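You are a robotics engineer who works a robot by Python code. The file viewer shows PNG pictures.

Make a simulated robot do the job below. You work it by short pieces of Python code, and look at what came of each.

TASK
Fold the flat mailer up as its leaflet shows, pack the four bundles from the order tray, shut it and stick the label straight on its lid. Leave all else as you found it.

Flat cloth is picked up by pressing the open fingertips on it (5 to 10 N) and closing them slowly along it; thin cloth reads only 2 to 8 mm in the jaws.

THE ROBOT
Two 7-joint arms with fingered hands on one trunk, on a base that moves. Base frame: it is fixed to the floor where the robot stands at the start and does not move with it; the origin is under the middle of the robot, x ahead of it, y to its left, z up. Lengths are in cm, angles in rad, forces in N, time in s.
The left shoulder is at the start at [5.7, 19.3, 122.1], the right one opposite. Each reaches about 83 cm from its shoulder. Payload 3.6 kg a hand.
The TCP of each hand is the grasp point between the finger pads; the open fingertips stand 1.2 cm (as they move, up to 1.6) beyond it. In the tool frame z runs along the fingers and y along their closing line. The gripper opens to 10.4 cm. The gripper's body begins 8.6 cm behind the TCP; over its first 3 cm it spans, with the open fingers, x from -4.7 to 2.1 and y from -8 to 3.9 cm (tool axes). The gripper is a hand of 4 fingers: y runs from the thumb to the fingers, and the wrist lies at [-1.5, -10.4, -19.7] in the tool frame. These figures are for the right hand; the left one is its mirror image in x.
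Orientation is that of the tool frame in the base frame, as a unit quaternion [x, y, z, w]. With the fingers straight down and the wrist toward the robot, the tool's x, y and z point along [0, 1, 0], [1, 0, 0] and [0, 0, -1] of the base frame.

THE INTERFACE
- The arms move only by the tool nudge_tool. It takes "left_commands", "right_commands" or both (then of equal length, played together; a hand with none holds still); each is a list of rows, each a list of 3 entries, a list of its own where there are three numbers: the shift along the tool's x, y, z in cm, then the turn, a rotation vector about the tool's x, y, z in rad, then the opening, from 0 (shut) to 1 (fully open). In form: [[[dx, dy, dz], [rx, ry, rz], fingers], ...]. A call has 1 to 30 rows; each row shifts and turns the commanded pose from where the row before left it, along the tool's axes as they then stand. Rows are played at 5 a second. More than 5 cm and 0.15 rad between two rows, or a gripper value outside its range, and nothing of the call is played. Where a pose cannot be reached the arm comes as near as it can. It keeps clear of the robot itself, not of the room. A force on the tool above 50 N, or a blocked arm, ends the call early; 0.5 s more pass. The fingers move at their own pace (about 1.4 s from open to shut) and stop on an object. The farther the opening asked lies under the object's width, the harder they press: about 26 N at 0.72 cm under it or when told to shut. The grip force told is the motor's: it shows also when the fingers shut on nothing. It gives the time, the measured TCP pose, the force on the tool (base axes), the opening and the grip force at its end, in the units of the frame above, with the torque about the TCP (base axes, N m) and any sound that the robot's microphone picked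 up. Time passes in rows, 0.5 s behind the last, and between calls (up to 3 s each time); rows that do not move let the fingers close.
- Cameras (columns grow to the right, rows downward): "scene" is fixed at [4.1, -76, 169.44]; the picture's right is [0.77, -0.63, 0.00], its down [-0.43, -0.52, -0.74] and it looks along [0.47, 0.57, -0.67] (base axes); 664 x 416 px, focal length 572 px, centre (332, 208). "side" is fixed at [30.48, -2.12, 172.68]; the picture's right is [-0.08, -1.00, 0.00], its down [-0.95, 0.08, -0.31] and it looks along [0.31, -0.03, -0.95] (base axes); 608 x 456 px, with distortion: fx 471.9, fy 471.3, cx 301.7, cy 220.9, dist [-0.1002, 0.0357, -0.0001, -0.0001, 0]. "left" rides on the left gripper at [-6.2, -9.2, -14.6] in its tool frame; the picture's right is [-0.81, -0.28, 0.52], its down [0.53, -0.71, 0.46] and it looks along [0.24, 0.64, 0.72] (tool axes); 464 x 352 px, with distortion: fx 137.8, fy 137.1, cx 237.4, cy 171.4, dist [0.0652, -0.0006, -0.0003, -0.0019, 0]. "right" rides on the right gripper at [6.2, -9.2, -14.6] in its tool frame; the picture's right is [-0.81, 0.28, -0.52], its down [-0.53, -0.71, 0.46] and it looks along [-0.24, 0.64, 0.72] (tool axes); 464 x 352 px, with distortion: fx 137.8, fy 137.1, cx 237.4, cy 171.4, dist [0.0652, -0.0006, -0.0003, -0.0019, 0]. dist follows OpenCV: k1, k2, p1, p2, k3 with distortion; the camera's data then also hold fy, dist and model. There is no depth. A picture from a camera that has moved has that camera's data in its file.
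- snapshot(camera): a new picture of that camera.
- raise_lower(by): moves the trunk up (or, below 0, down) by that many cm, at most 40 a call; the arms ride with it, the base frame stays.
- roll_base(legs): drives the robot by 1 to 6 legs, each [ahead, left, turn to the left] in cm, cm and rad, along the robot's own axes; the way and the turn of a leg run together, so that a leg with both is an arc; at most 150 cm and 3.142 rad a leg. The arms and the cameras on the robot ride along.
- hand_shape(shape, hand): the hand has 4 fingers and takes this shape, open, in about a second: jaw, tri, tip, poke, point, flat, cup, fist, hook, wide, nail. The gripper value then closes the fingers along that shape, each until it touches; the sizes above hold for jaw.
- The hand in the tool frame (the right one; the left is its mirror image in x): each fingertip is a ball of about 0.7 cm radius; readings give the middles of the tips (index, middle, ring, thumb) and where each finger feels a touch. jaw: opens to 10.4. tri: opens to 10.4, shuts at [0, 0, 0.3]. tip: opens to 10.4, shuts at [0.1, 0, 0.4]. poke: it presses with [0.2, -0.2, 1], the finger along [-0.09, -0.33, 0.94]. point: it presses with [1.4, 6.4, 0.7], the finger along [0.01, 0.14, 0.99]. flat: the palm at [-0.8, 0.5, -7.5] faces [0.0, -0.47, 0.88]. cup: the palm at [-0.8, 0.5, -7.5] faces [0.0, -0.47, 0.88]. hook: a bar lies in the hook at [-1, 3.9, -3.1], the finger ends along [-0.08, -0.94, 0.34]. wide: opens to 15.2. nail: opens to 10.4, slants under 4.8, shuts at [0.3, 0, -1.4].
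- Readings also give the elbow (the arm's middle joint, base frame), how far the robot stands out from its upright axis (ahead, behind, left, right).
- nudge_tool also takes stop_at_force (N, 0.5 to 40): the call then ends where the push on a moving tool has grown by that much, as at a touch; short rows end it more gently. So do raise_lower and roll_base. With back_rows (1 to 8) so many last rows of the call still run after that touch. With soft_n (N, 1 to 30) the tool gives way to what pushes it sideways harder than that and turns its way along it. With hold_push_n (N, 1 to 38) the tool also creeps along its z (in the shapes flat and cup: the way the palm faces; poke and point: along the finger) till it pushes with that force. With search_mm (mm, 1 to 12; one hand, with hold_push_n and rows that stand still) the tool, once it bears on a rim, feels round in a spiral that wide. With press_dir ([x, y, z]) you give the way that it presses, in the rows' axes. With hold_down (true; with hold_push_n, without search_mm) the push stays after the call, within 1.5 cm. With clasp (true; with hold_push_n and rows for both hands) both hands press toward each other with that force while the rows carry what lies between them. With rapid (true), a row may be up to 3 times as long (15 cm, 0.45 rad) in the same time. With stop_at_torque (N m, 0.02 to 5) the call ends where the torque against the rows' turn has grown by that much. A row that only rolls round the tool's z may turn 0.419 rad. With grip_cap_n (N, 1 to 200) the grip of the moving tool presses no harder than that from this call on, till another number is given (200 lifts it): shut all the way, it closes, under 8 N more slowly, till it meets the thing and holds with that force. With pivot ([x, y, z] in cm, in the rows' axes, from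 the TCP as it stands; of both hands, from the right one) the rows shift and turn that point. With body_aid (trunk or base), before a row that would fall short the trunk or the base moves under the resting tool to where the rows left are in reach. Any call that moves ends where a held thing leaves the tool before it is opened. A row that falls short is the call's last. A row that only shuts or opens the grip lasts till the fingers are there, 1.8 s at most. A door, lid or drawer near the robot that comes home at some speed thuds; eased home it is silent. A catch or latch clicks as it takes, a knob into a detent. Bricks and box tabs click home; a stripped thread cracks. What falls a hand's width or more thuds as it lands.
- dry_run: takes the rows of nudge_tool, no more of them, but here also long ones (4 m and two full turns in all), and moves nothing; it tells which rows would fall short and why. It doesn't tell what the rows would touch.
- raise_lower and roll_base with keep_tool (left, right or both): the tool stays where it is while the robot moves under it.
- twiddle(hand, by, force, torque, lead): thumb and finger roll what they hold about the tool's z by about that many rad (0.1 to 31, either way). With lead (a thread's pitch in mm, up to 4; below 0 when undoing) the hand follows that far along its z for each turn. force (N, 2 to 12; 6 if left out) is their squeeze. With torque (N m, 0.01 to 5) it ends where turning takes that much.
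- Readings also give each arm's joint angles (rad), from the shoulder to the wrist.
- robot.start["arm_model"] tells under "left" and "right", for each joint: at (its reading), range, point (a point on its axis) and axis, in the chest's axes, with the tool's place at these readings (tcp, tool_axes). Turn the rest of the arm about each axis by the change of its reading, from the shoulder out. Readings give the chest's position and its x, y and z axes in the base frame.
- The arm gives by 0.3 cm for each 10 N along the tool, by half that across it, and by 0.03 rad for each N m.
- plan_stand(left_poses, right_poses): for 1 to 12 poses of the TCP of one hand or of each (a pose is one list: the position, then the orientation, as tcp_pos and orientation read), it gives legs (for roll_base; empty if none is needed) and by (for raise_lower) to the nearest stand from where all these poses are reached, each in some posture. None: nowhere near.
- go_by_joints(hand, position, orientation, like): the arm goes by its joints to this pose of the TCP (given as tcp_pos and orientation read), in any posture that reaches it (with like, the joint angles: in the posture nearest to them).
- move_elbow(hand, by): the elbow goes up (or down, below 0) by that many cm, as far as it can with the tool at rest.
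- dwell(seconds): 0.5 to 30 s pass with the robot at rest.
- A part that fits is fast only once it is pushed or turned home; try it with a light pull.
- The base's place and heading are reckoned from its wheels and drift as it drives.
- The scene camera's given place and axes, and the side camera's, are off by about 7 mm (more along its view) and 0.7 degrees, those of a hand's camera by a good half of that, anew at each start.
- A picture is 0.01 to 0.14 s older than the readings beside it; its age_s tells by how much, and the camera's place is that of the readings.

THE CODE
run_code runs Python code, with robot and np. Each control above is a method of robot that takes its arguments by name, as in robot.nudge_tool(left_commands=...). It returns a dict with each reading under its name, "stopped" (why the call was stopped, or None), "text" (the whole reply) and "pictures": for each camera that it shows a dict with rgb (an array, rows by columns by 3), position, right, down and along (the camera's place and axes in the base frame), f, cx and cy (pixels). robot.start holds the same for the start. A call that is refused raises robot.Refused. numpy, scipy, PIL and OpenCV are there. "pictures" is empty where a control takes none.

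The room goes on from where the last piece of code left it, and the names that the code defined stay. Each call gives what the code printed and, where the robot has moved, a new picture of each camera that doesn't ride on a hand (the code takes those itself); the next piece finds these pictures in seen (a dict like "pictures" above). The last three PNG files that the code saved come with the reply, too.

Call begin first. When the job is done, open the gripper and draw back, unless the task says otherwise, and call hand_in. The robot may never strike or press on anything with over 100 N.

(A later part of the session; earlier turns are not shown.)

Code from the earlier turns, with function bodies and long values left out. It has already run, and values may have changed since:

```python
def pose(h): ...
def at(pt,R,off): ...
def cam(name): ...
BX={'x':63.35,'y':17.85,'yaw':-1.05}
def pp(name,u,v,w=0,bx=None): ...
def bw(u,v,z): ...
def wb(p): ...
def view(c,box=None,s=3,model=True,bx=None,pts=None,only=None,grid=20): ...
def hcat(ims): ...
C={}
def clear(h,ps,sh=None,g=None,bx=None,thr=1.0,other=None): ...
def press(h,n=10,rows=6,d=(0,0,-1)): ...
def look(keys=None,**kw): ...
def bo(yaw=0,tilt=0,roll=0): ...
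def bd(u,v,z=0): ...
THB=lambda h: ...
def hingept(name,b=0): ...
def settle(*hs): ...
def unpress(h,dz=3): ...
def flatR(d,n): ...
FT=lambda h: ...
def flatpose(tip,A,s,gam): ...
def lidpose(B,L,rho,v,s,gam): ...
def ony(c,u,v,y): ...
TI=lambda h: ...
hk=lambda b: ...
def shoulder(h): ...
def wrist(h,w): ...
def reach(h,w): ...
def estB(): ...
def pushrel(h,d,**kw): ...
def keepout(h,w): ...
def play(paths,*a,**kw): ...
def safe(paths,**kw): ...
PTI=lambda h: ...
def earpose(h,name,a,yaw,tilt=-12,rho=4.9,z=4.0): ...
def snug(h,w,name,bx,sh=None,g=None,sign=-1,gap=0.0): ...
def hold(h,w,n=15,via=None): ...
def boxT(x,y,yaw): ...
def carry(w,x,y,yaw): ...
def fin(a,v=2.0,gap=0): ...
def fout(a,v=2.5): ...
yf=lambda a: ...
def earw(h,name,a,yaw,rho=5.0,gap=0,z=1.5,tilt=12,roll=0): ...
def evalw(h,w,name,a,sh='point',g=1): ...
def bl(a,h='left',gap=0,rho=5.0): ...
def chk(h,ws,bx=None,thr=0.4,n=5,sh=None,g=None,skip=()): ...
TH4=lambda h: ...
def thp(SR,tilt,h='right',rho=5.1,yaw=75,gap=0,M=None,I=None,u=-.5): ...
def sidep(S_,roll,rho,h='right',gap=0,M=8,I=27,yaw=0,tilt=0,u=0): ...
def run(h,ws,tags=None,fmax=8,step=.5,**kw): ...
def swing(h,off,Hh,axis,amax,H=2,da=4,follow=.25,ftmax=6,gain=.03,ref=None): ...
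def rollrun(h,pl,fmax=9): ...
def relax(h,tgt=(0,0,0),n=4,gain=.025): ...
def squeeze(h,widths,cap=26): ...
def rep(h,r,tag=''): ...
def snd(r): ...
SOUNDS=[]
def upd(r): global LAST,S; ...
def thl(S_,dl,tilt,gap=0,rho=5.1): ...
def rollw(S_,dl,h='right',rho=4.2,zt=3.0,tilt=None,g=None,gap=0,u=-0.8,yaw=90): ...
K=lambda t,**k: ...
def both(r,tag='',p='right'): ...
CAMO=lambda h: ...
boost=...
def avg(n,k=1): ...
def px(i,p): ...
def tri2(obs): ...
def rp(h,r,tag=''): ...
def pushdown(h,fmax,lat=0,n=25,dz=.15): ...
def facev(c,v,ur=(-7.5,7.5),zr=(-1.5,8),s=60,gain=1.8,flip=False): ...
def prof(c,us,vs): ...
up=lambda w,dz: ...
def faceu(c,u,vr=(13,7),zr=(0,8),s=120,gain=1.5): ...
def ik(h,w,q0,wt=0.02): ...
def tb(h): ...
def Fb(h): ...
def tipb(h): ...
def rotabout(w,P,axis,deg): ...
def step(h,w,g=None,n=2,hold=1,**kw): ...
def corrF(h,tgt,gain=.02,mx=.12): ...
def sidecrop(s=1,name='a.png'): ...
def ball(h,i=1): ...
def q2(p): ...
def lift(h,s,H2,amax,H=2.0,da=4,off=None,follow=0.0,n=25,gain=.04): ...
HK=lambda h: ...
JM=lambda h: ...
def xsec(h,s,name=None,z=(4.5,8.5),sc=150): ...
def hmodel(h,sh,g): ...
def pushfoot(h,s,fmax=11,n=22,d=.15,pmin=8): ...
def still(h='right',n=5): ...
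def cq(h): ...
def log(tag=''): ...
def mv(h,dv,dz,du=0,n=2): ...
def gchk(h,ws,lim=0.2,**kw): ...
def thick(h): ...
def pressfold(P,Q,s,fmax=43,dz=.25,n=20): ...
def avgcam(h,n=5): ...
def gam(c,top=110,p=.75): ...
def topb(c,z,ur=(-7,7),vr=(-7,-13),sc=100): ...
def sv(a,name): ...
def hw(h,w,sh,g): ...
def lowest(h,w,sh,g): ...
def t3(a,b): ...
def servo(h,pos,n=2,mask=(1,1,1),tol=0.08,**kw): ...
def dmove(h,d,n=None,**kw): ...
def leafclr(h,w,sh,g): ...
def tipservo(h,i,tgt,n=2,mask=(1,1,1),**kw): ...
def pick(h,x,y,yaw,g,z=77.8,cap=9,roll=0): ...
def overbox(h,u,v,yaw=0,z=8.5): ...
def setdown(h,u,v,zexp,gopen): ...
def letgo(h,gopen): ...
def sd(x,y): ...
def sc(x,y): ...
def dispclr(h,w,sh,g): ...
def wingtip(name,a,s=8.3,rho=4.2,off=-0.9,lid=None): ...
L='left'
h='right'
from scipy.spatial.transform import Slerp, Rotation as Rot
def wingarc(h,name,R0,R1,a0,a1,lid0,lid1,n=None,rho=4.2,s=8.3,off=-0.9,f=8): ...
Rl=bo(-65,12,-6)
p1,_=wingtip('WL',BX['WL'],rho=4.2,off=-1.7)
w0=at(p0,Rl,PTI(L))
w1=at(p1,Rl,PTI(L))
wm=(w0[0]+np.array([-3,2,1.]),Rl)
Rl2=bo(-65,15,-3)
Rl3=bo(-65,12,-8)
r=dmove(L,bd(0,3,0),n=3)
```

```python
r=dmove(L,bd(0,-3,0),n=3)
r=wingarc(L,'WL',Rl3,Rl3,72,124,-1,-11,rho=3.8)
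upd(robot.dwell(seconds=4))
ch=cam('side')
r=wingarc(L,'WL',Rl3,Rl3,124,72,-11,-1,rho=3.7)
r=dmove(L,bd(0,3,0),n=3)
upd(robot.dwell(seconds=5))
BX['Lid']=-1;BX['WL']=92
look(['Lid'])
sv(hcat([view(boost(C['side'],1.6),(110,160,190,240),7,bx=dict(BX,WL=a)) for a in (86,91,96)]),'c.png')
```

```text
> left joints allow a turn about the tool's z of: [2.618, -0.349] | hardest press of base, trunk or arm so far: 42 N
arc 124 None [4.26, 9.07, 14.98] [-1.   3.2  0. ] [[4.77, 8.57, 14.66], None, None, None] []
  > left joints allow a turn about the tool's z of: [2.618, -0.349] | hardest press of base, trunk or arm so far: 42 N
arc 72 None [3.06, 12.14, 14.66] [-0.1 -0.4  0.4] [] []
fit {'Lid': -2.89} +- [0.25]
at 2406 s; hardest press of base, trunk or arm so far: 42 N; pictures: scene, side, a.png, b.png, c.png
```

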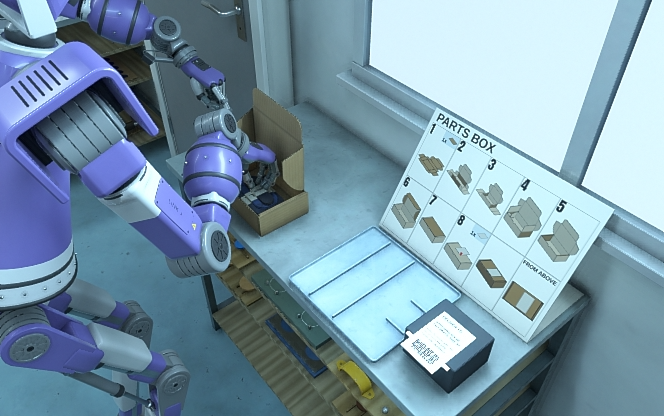

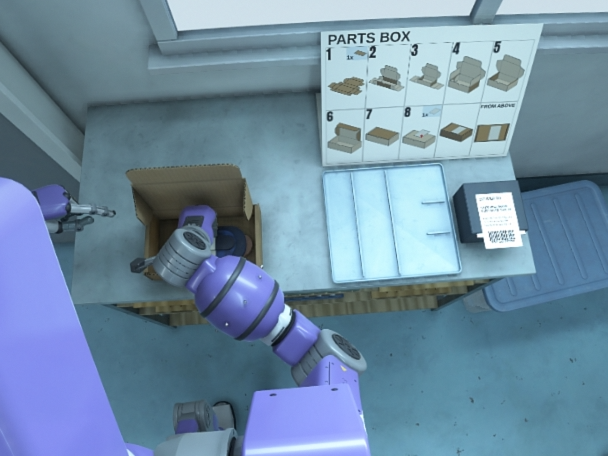

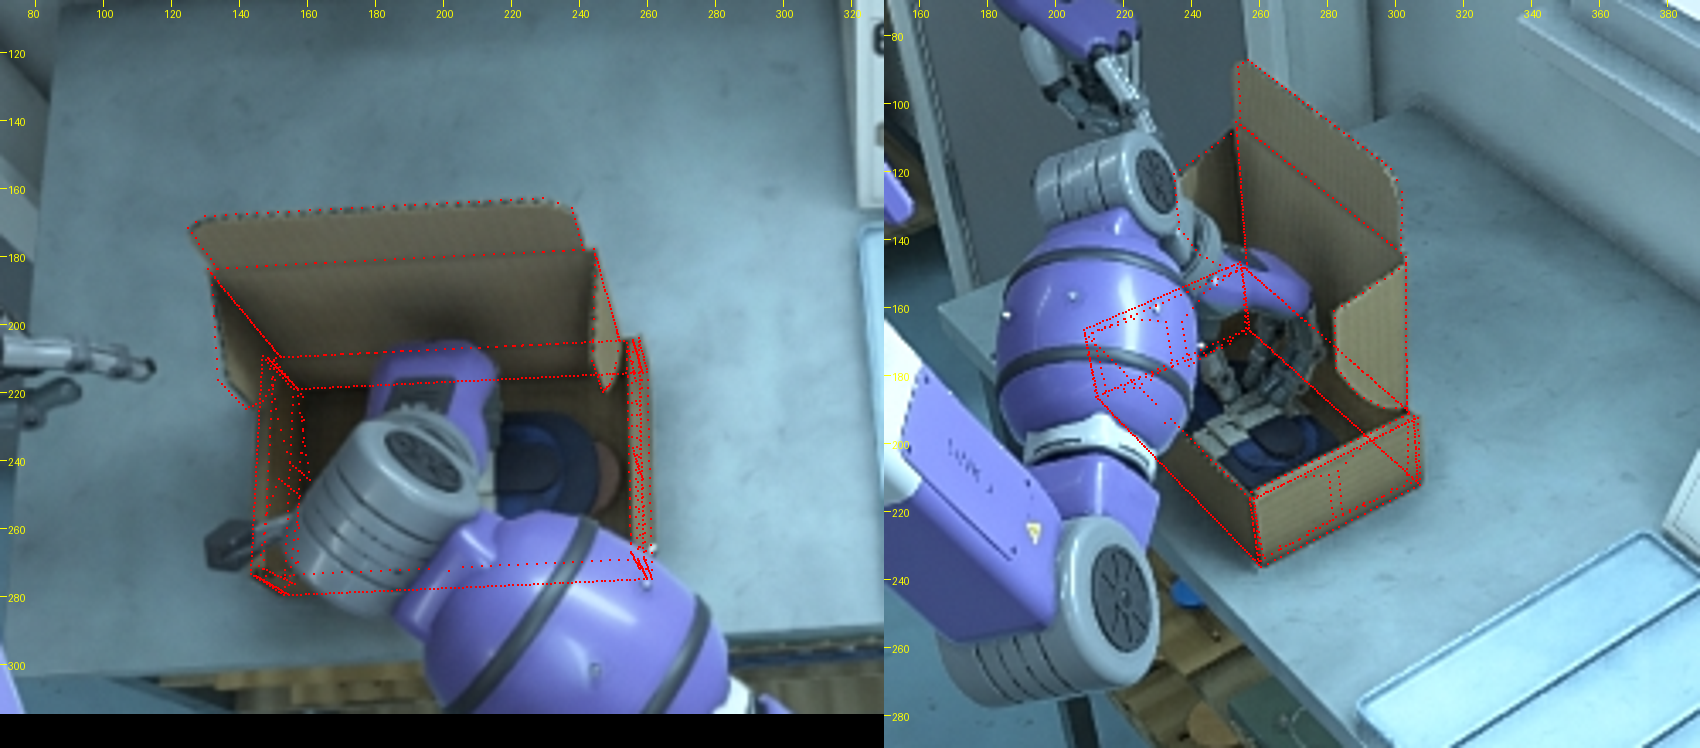

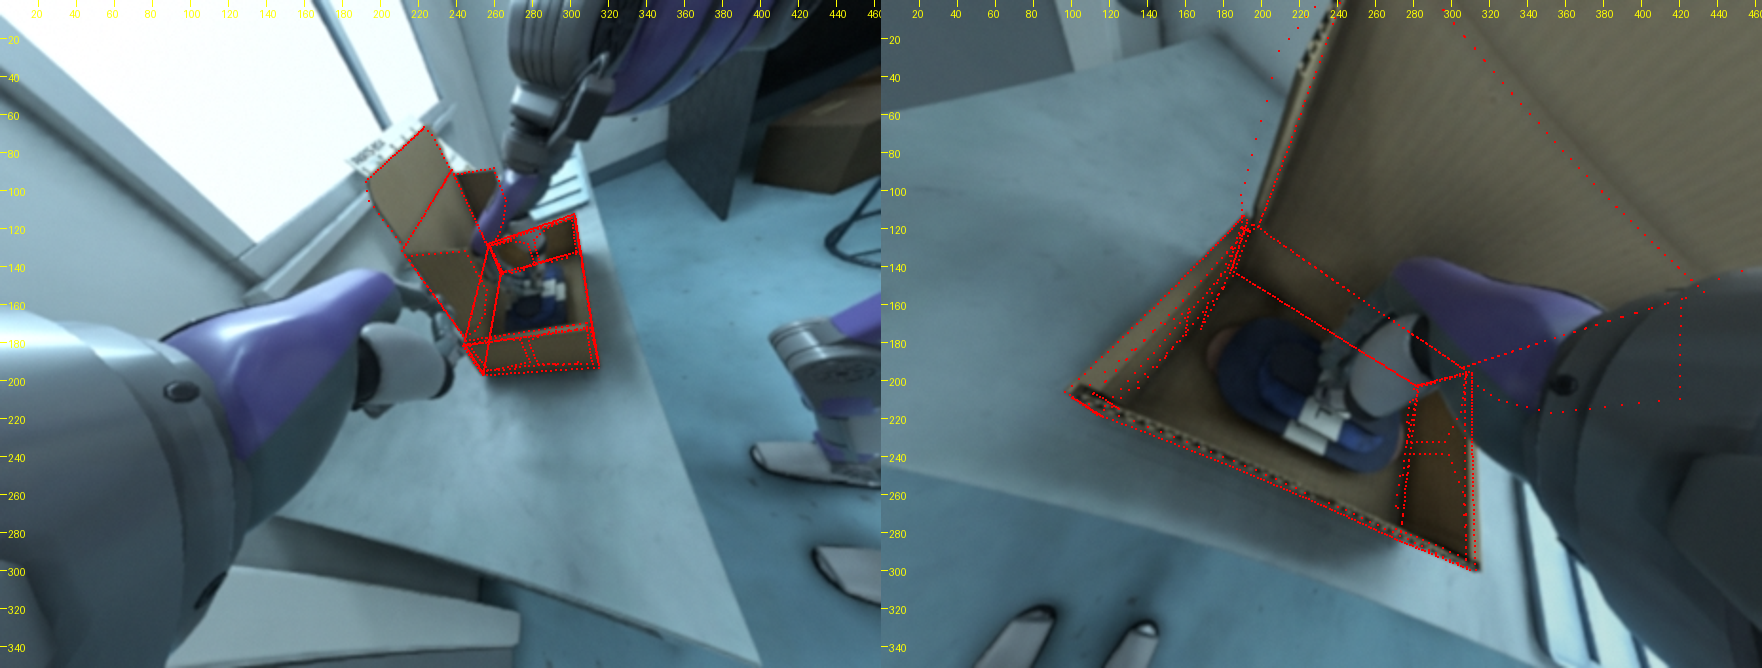

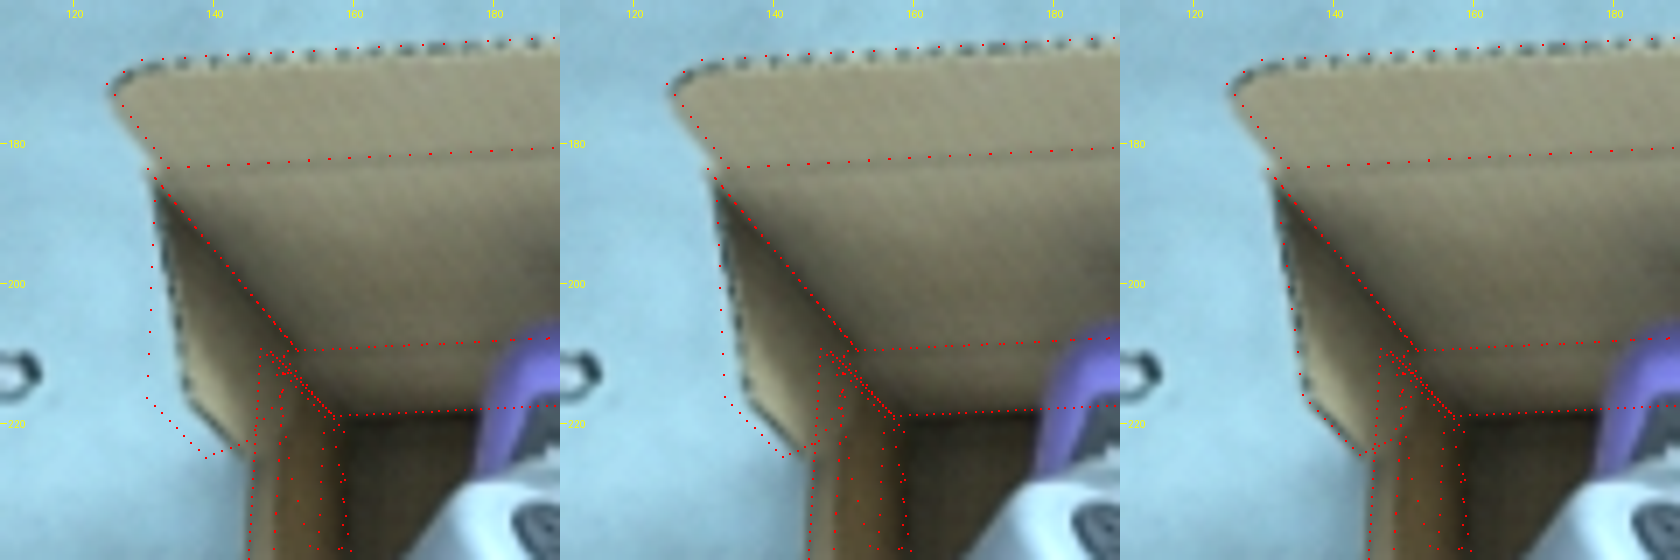

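```python
BX['WL']=97
def Ttip(lid,a,v=6.5,rho=4.6,off=-0.9):
    bx=dict(BX,Lid=lid,T=a)
    return pp('T',25.75+rho,v,off,bx),bx
seq=[(-2,-2),(13,5),(13,25),(12,45),(4,62),(-5,78),(-14,100)]
for lid,a in seq:
    p,bx=Ttip(lid,a)
    print(lid,a,wb(p).round(1),{k:v for k,v in clear('right',pose('right'),'jaw',0.08,bx,thr=2).items() if k[:2] in('Li','T-','WL','WR')})
for o in [(-90,30,0),(-90,45,0),(-75,30,-10),(-70,20,-10),(-100,40,0),(-50,5,-10),(-60,10,-5)]:
    R=bo(*o); out=[]
    for lid,a in seq:
        p,bx=Ttip(lid,a); w=at(p,R,PTI(L))
        out.append({k:v for k,v in clear(L,w,'point',1.0,bx,thr=0.6).items() if not(k=='T-index' and v>-0.06)})
    w=at(Ttip(-2,-2)[0],R,PTI(L))
    print(o,reach(L,w),wrist(L,w).round(0),out)
```

```text
-2 -2 [ 7.9  6.5 23.8] {'Lid-palm': 1.2, 'Lid-mid': 1.1, 'Lid-index': 1.3}
13 5 [ 2.8  6.5 23.5] {'Lid-palm': -0.5, 'Lid-mid': -0.5, 'Lid-index': -0.3}
13 25 [ 1.2  6.5 23. ] {'Lid-palm': -0.5, 'Lid-mid': -0.5, 'Lid-index': -0.3}
12 45 [ 0.2  6.5 22.1] {'Lid-palm': -0.4, 'Lid-mid': -0.4, 'Lid-index': -0.2, 'T-wrist': 0.9}
4 62 [ 1.5  6.5 21.8] {'Lid-palm': 0.5, 'Lid-mid': 0.5, 'Lid-index': 0.7}
-5 78 [ 3.3  6.5 21.4] {'Lid-palm': 1.5, 'Lid-mid': 1.4, 'Lid-index': 1.6}
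-14 100 [ 4.9  6.5 20.1] {'Lid-mid': 2.0, 'Lid-index': 1.9}
(-90, 30, 0) 52.6 [ 70.  46. 109.] [{'T-thumb': 0.3}, {'T-thumb': 0.6}, {}, {}, {}, {}, {}]
(-90, 45, 0) 55.1 [ 70.  48. 102.] [{'T-thumb': -0.1}, {'T-thumb': -0.0}, {'T-thumb': 0.1}, {'T-thumb': 0.2}, {'T-thumb': 0.2}, {'T-thumb': 0.3}, {'T-mid': 0.5, 'T-thumb': 0.4}]
(-75, 30, -10) 48.3 [ 65.  47. 108.] [{'T-thumb': 0.2}, {'T-thumb': 0.5}, {}, {}, {}, {}, {}]
(-70, 20, -10) 46.0 [ 64.  45. 112.] [{'T-thumb': 0.5}, {}, {}, {}, {}, {}, {}]
(-100, 40, 0) 58.0 [ 74.  46. 104.] [{'T-thumb': 0.5}, {'T-thumb': 0.6}, {}, {}, {}, {}, {'T-mid': 0.5, 'T-thumb': 0.6}]
(-50, 5, -10) 40.0 [ 60.  40. 117.] [{}, {}, {}, {}, {}, {}, {}]
(-60, 10, -5) 41.4 [ 61.  41. 116.] [{}, {}, {}, {}, {}, {}, {}]
at 2406 s; hardest press of base, trunk or arm so far: 42 N; pictures: none, as the robot has not moved
```

```python
BX['Lid']=-2.5
Rt=bo(-60,12,-8)
pa=Ttip(-2.5,-2,v=16,rho=8,off=-1.7)[0]; pb=Ttip(-2.5,-2,v=7.5,rho=7.5,off=-1.7)[0]; pc=Ttip(-2.5,-2,v=6.5,rho=4.6,off=-1.6)[0]
ws=[at(bw(4,17,20),Rt,PTI(L))]+[at(p,Rt,PTI(L)) for p in (pa,pb,pc)]
print(chk(L,ws,sh='point',g=1.0,thr=1.5),[reach(L,w) for w in ws],[keepout(L,w) for w in ws])
gchk(L,ws,0.3,sh='point',g=1.0)
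r=press(h,22); print(Fb(h))
r=safe({L:ws[:3]},step=2.0)
r=safe({L:ws[3:]},step=0.8,stop_at_force=3); print(r['stopped'],tipb(L)[0],wb(pc),Fb(L),tb(L))
look()
```

```text
{'T-index': (0.8, 3), 'T-thumb': (0.4, 3)} [42.5, 45.3, 42.9, 42.9] [[], [], [], []]
[-0.2 -0.8 24.8]
None [8.63, 6.45, 23.82] [ 8.75  6.5  23.74] [ 0.6  0.7 -0.2] []
at 2413 s; hardest press of base, trunk or arm so far: 42 N; pictures: scene, side, a.png, b.png
```

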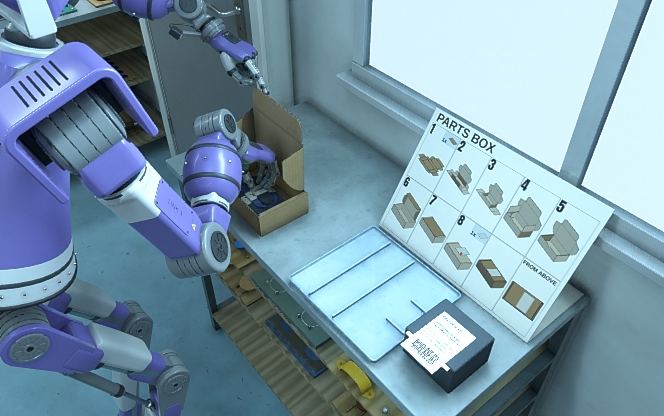

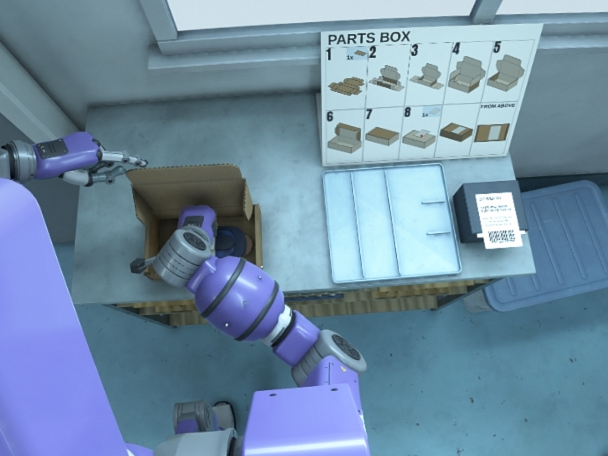

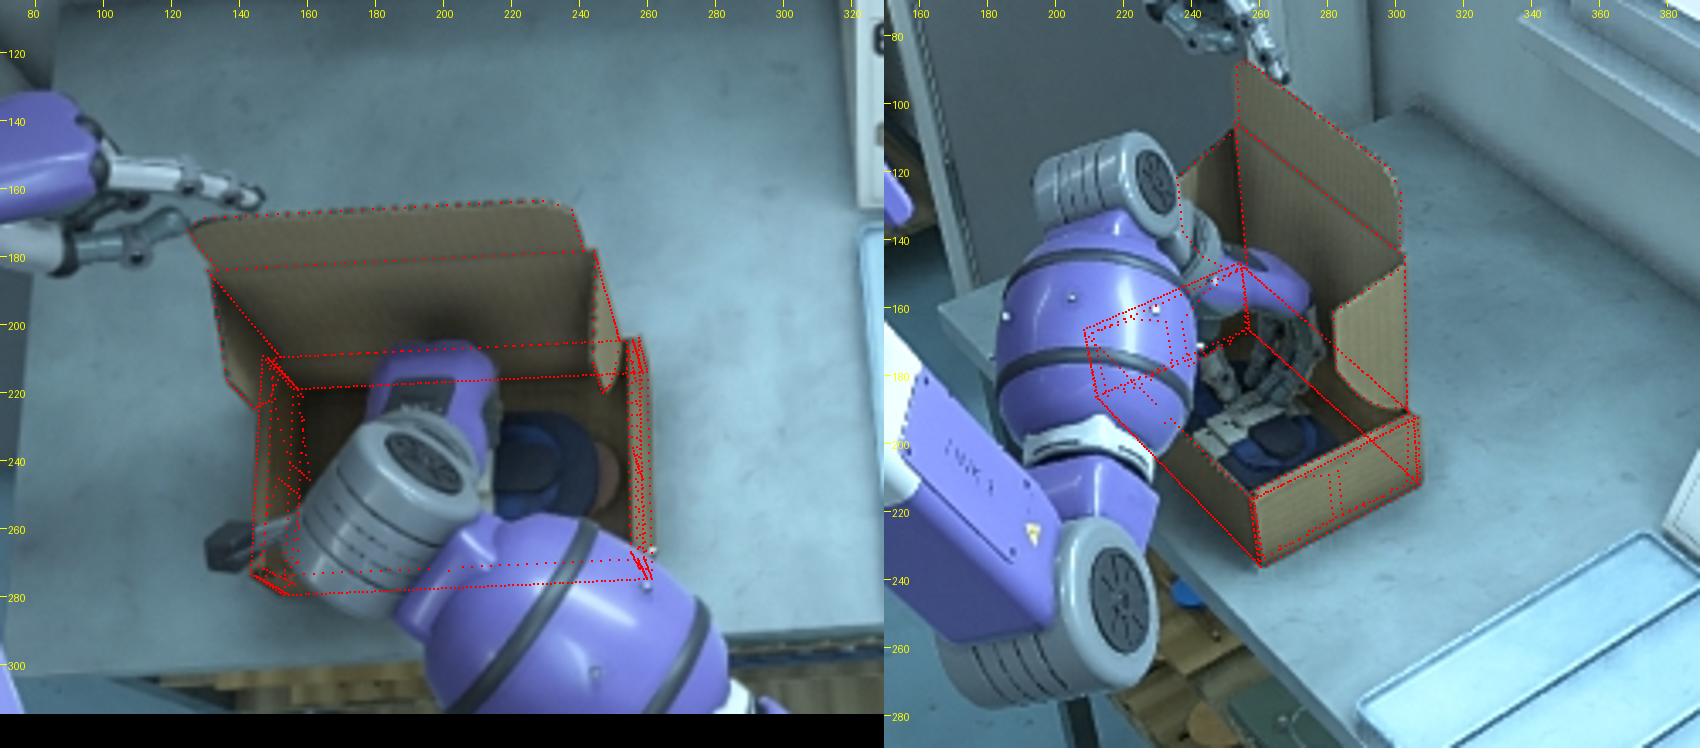

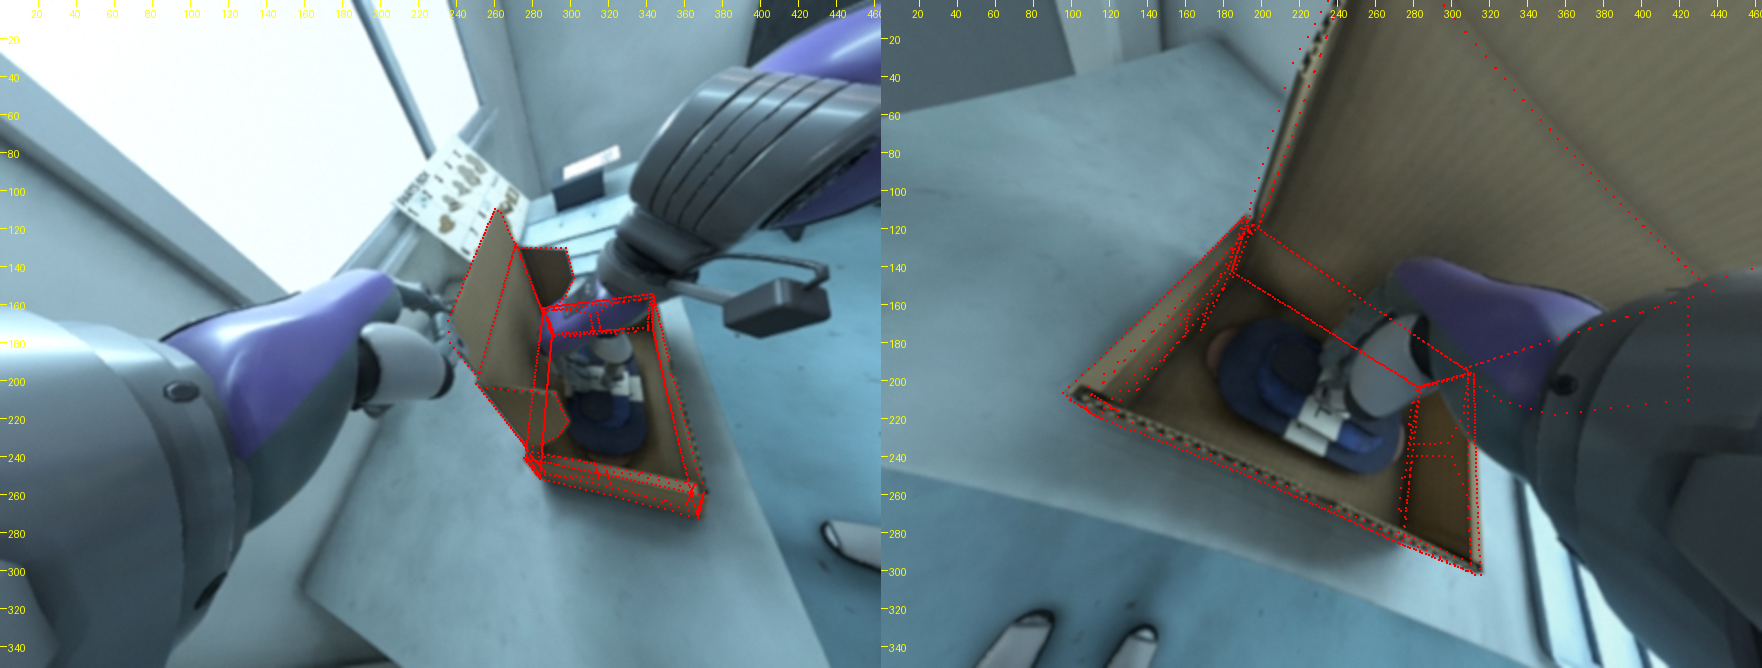

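```python
def Tarc(h,R0,R1,k0,k1,n=None,v=6.5,rho=4.6,off=-0.9,f=9):
    (l0,a0),(l1,a1)=k0,k1
    if n is None: n=max(2,int(np.ceil(max(abs(a1-a0)/6,abs(l1-l0)/2))))
    sl=Slerp([0,1],Rot.concatenate([R0,R1]))
    ws=[at(Ttip(l0+(l1-l0)*k/n,a0+(a1-a0)*k/n,v=v,rho=rho,off=off)[0],sl(k/n),PTI(h)) for k in range(1,n+1)]
    r=play({h:ws},step=1.0,stop_at_force=f)
    print('T',k1,r['stopped'],tipb(h)[0],Fb(h),tb(h),SOUNDS)
    return r
r=Tarc(L,Rt,Rt,(-4,-2),(13,3),rho=4.5)
if not r['stopped']: r=Tarc(L,Rt,Rt,(13,3),(14,25),rho=4.4)
print(Fb(h),tb(h))
BX['Lid']=15;BX['T']=18
look(['Lid','T'])
```

```text
> left joints allow a turn about the tool's z of: [2.967, 0.0] | hardest press of base, trunk or arm so far: 42 N
T (13, 3) None [3.04, 6.49, 23.48] [ 0.8  0.8 -0.5] [[2.41, 6.69, 23.32], None, None, None] []
  > left joints allow a turn about the tool's z of: [3.142, 0.0] | hardest press of base, trunk or arm so far: 42 N
T (14, 25) None [1.4, 6.47, 23.09] [3. 1. 1.] [[0.86, 6.51, 22.94], None, None, None] []
[-7.9 -0.5 21.4] [[1.4, 1.64, 3.54], [4.67, -0.48, 12.7], None, None]
fit {'Lid': 14.75, 'T': 14.64} +- [0.3 1.8]
at 2417 s; hardest press of base, trunk or arm so far: 42 N; pictures: scene, side, a.png, b.png
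```

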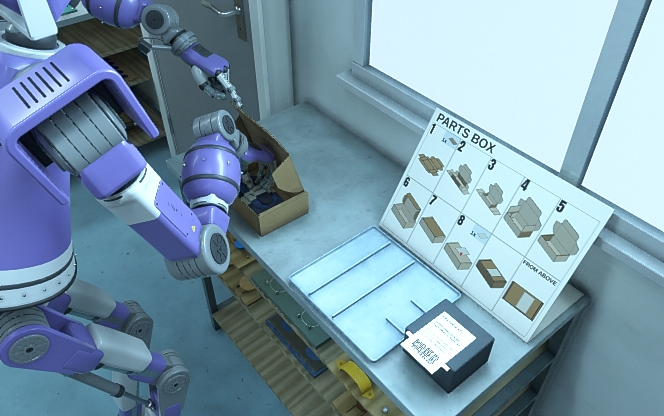

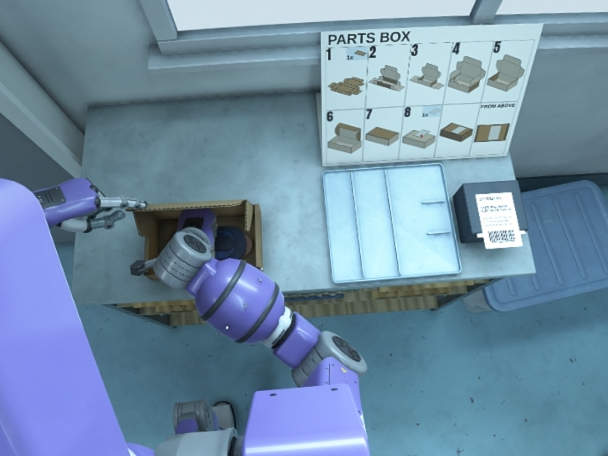

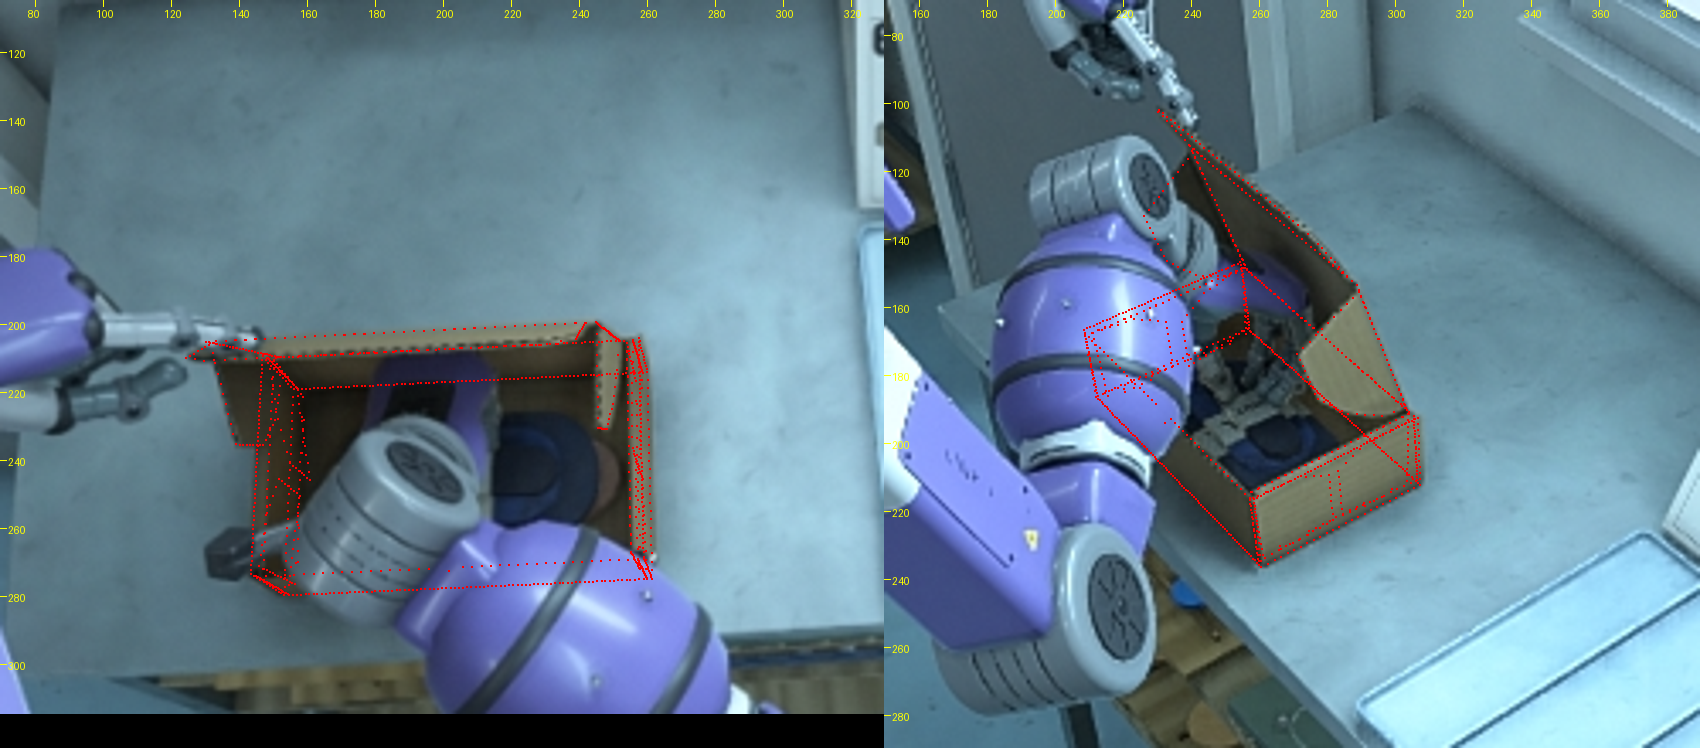

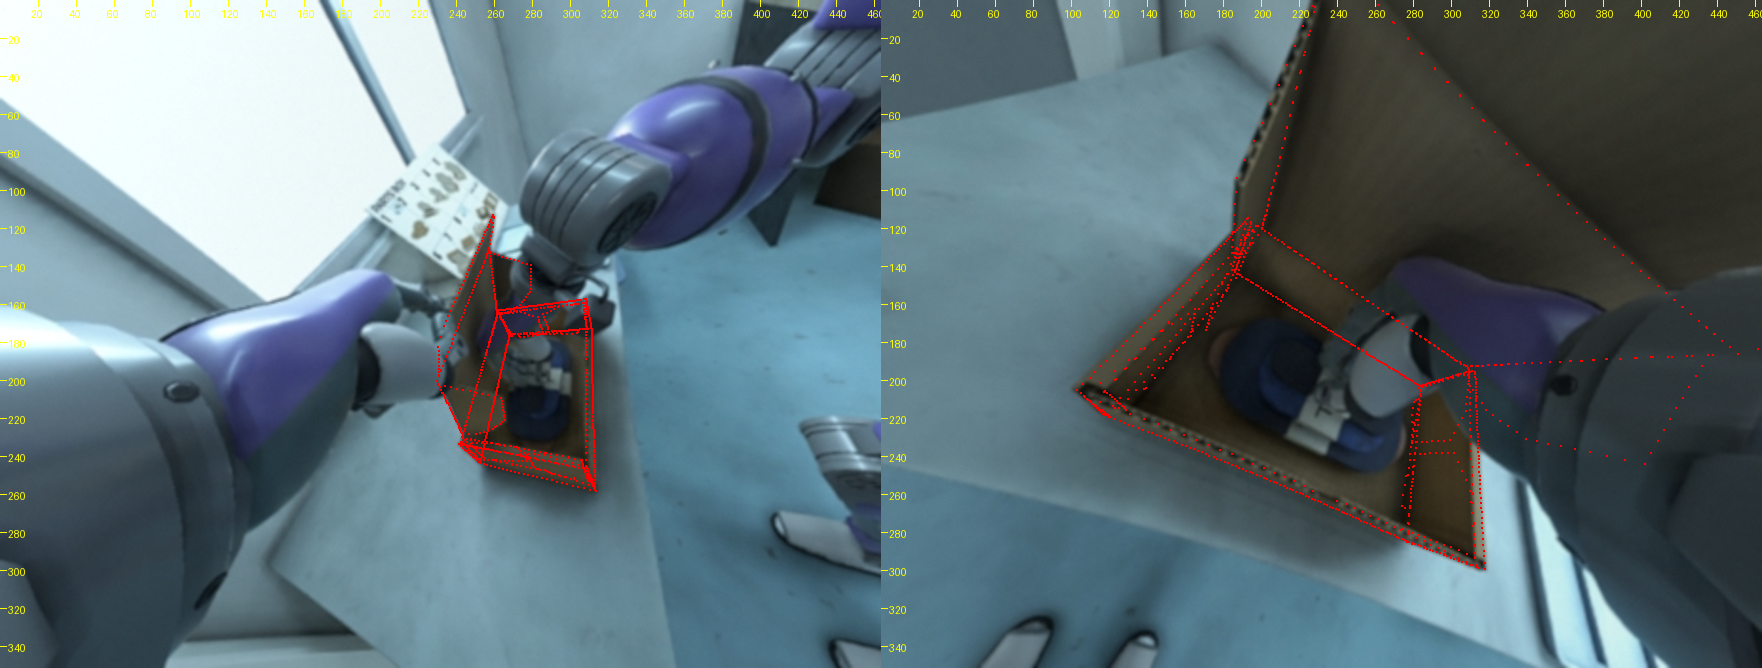

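```python
r=Tarc(L,Rt,Rt,(14,25),(13,50),rho=4.3)
print(Fb(h),tb(h))
BX['Lid']=14;BX['T']=44
look(['Lid','T'])
```

```text
> left joints allow a turn about the tool's z of: [3.142, 0.0] | hardest press of base, trunk or arm so far: 42 N
T (13, 50) None [0.28, 6.64, 22.08] [5.  1.5 4.6] [[-0.05, 6.61, 21.76], None, None, None] []
[-8.1 -0.7 20.9] [[1.06, 1.61, 3.51], [4.44, -0.29, 12.8], None, None]
fit {'Lid': 15.18, 'T': 41.45} +- [0.2  0.32]
at 2418 s; hardest press of base, trunk or arm so far: 42 N; pictures: scene, side, a.png, b.png
```

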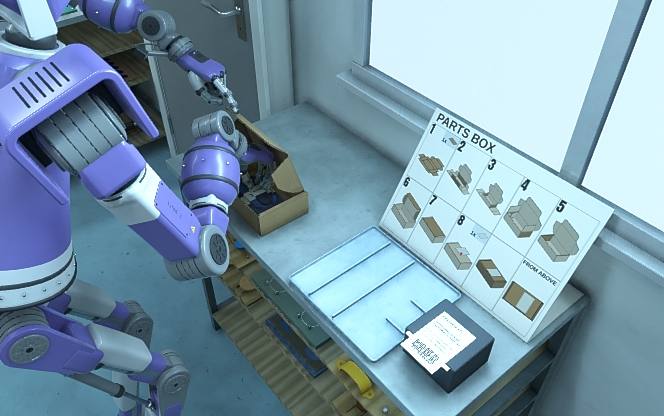

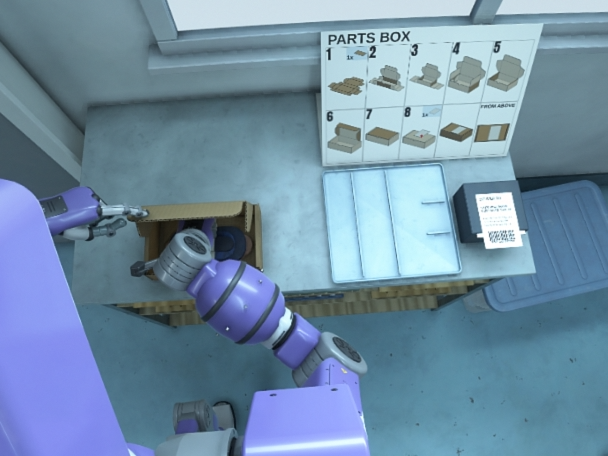

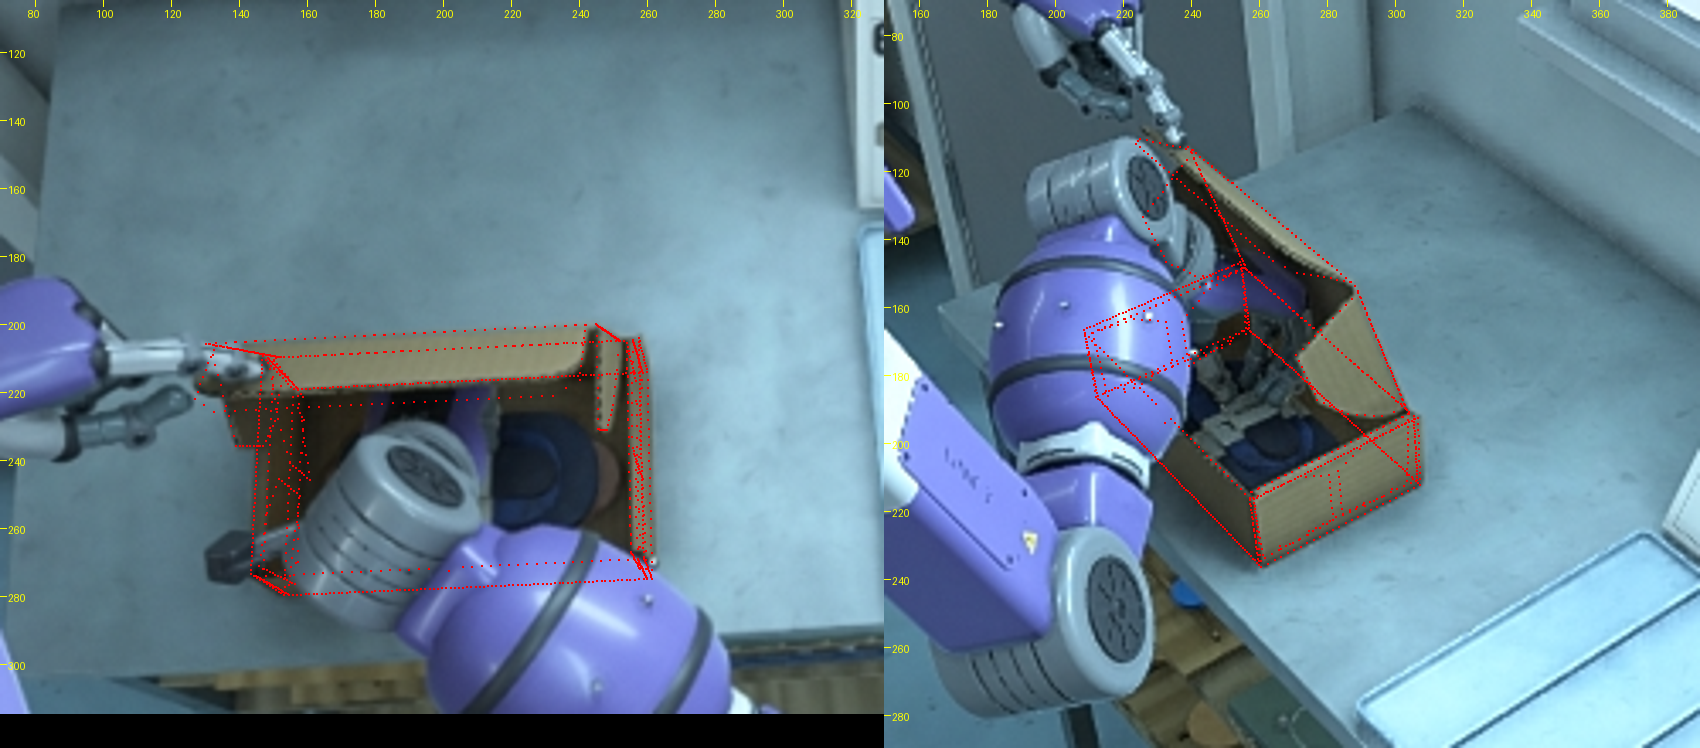

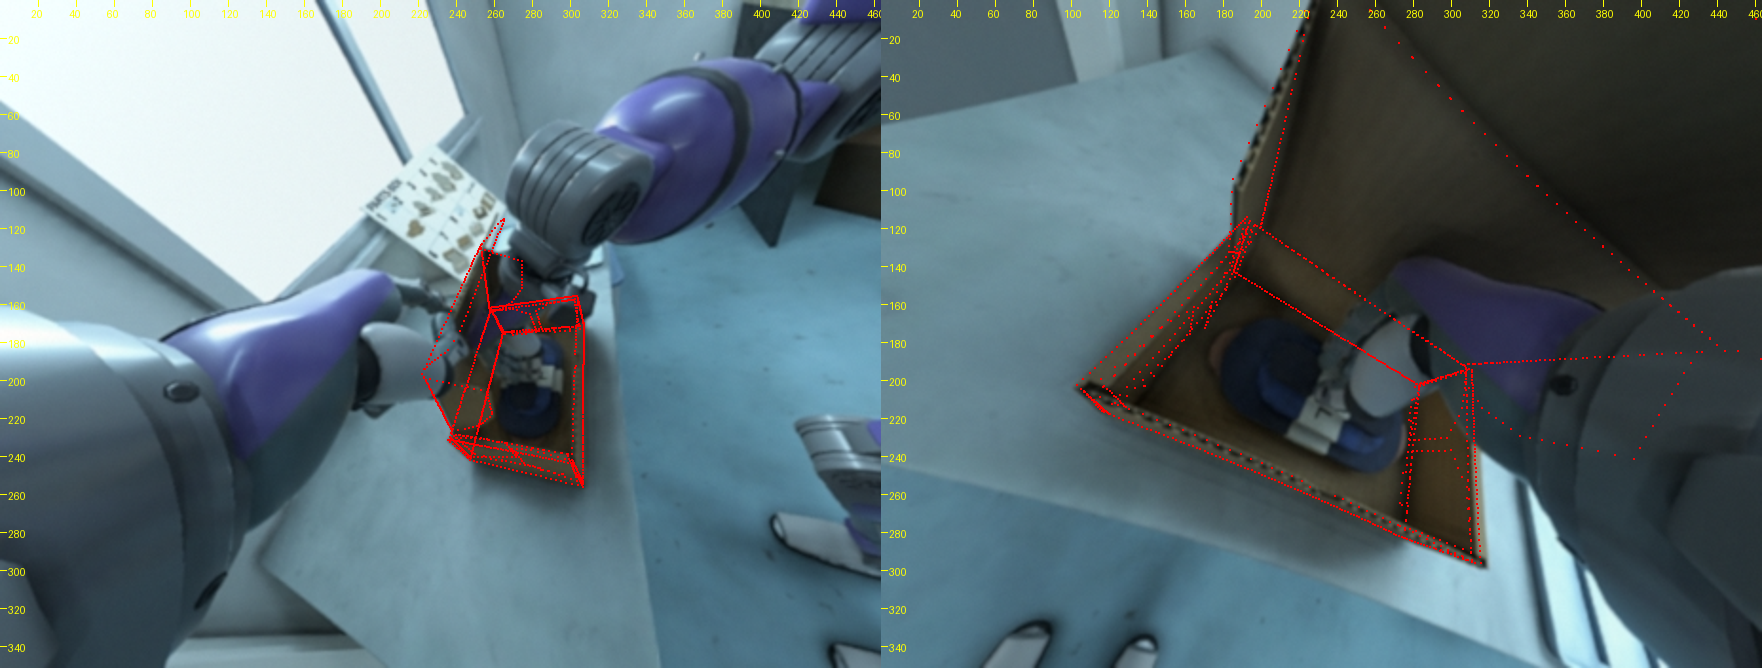

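```python
for lid,a in ((17,30),(17,38),(17,44),(17,50)):
    print(lid,a,{k:v for k,v in clear('right',pose('right'),'jaw',0.08,dict(BX,Lid=lid,T=a),thr=3).items() if k[:2] in('T-',)})
r=Tarc(L,Rt,Rt,(13,50),(14,58),rho=4.35)
print(Fb(h),tb(h))
upd(robot.dwell(seconds=3))
r=Tarc(L,Rt,Rt,(14,58),(13,20),rho=4.35)
r=Tarc(L,Rt,Rt,(13,20),(-4,10),rho=4.5)
r=dmove(L,(0,0,3.5),n=3)
BX['Lid']=4;BX['T']=17
look(['Lid','T'])
```

```text
17 30 {'T-palm': 2.8, 'T-wrist': 1.2}
17 38 {'T-palm': 2.8, 'T-wrist': 0.6}
17 44 {'T-palm': 2.5, 'T-wrist': 0.2}
17 50 {'T-palm': 2.0, 'T-wrist': -0.3}
  > left joints allow a turn about the tool's z of: [3.142, 0.0] | hardest press of base, trunk or arm so far: 42 N
T (14, 58) None [-0.6, 6.4, 21.36] [ 3.4 -0.1  5.1] [[-0.76, 6.53, 20.95], None, None, None] []
[-9.4 -0.9 20.6] [[1.08, 1.66, 3.44], [4.47, -0.37, 12.56], None, None]
  > left joints allow a turn about the tool's z of: [2.967, 0.0] | hardest press of base, trunk or arm so far: 42 N
T (13, 20) None [1.49, 6.76, 22.79] [ 1.1 -0.1 -0.3] [[1.06, 6.7, 22.34], None, None, None] []
  > left joints allow a turn about the tool's z of: [2.793, -0.175] | hardest press of base, trunk or arm so far: 42 N
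T (-4, 10) None [7.39, 6.6, 23.95] [ 0.2 -0.4 -0.7] [] []
fit {'Lid': 2.37, 'T': 28.74} +- [0.25 1.77]
at 2428 s; hardest press of base, trunk or arm so far: 42 N; pictures: scene, side, a.png, b.png
```

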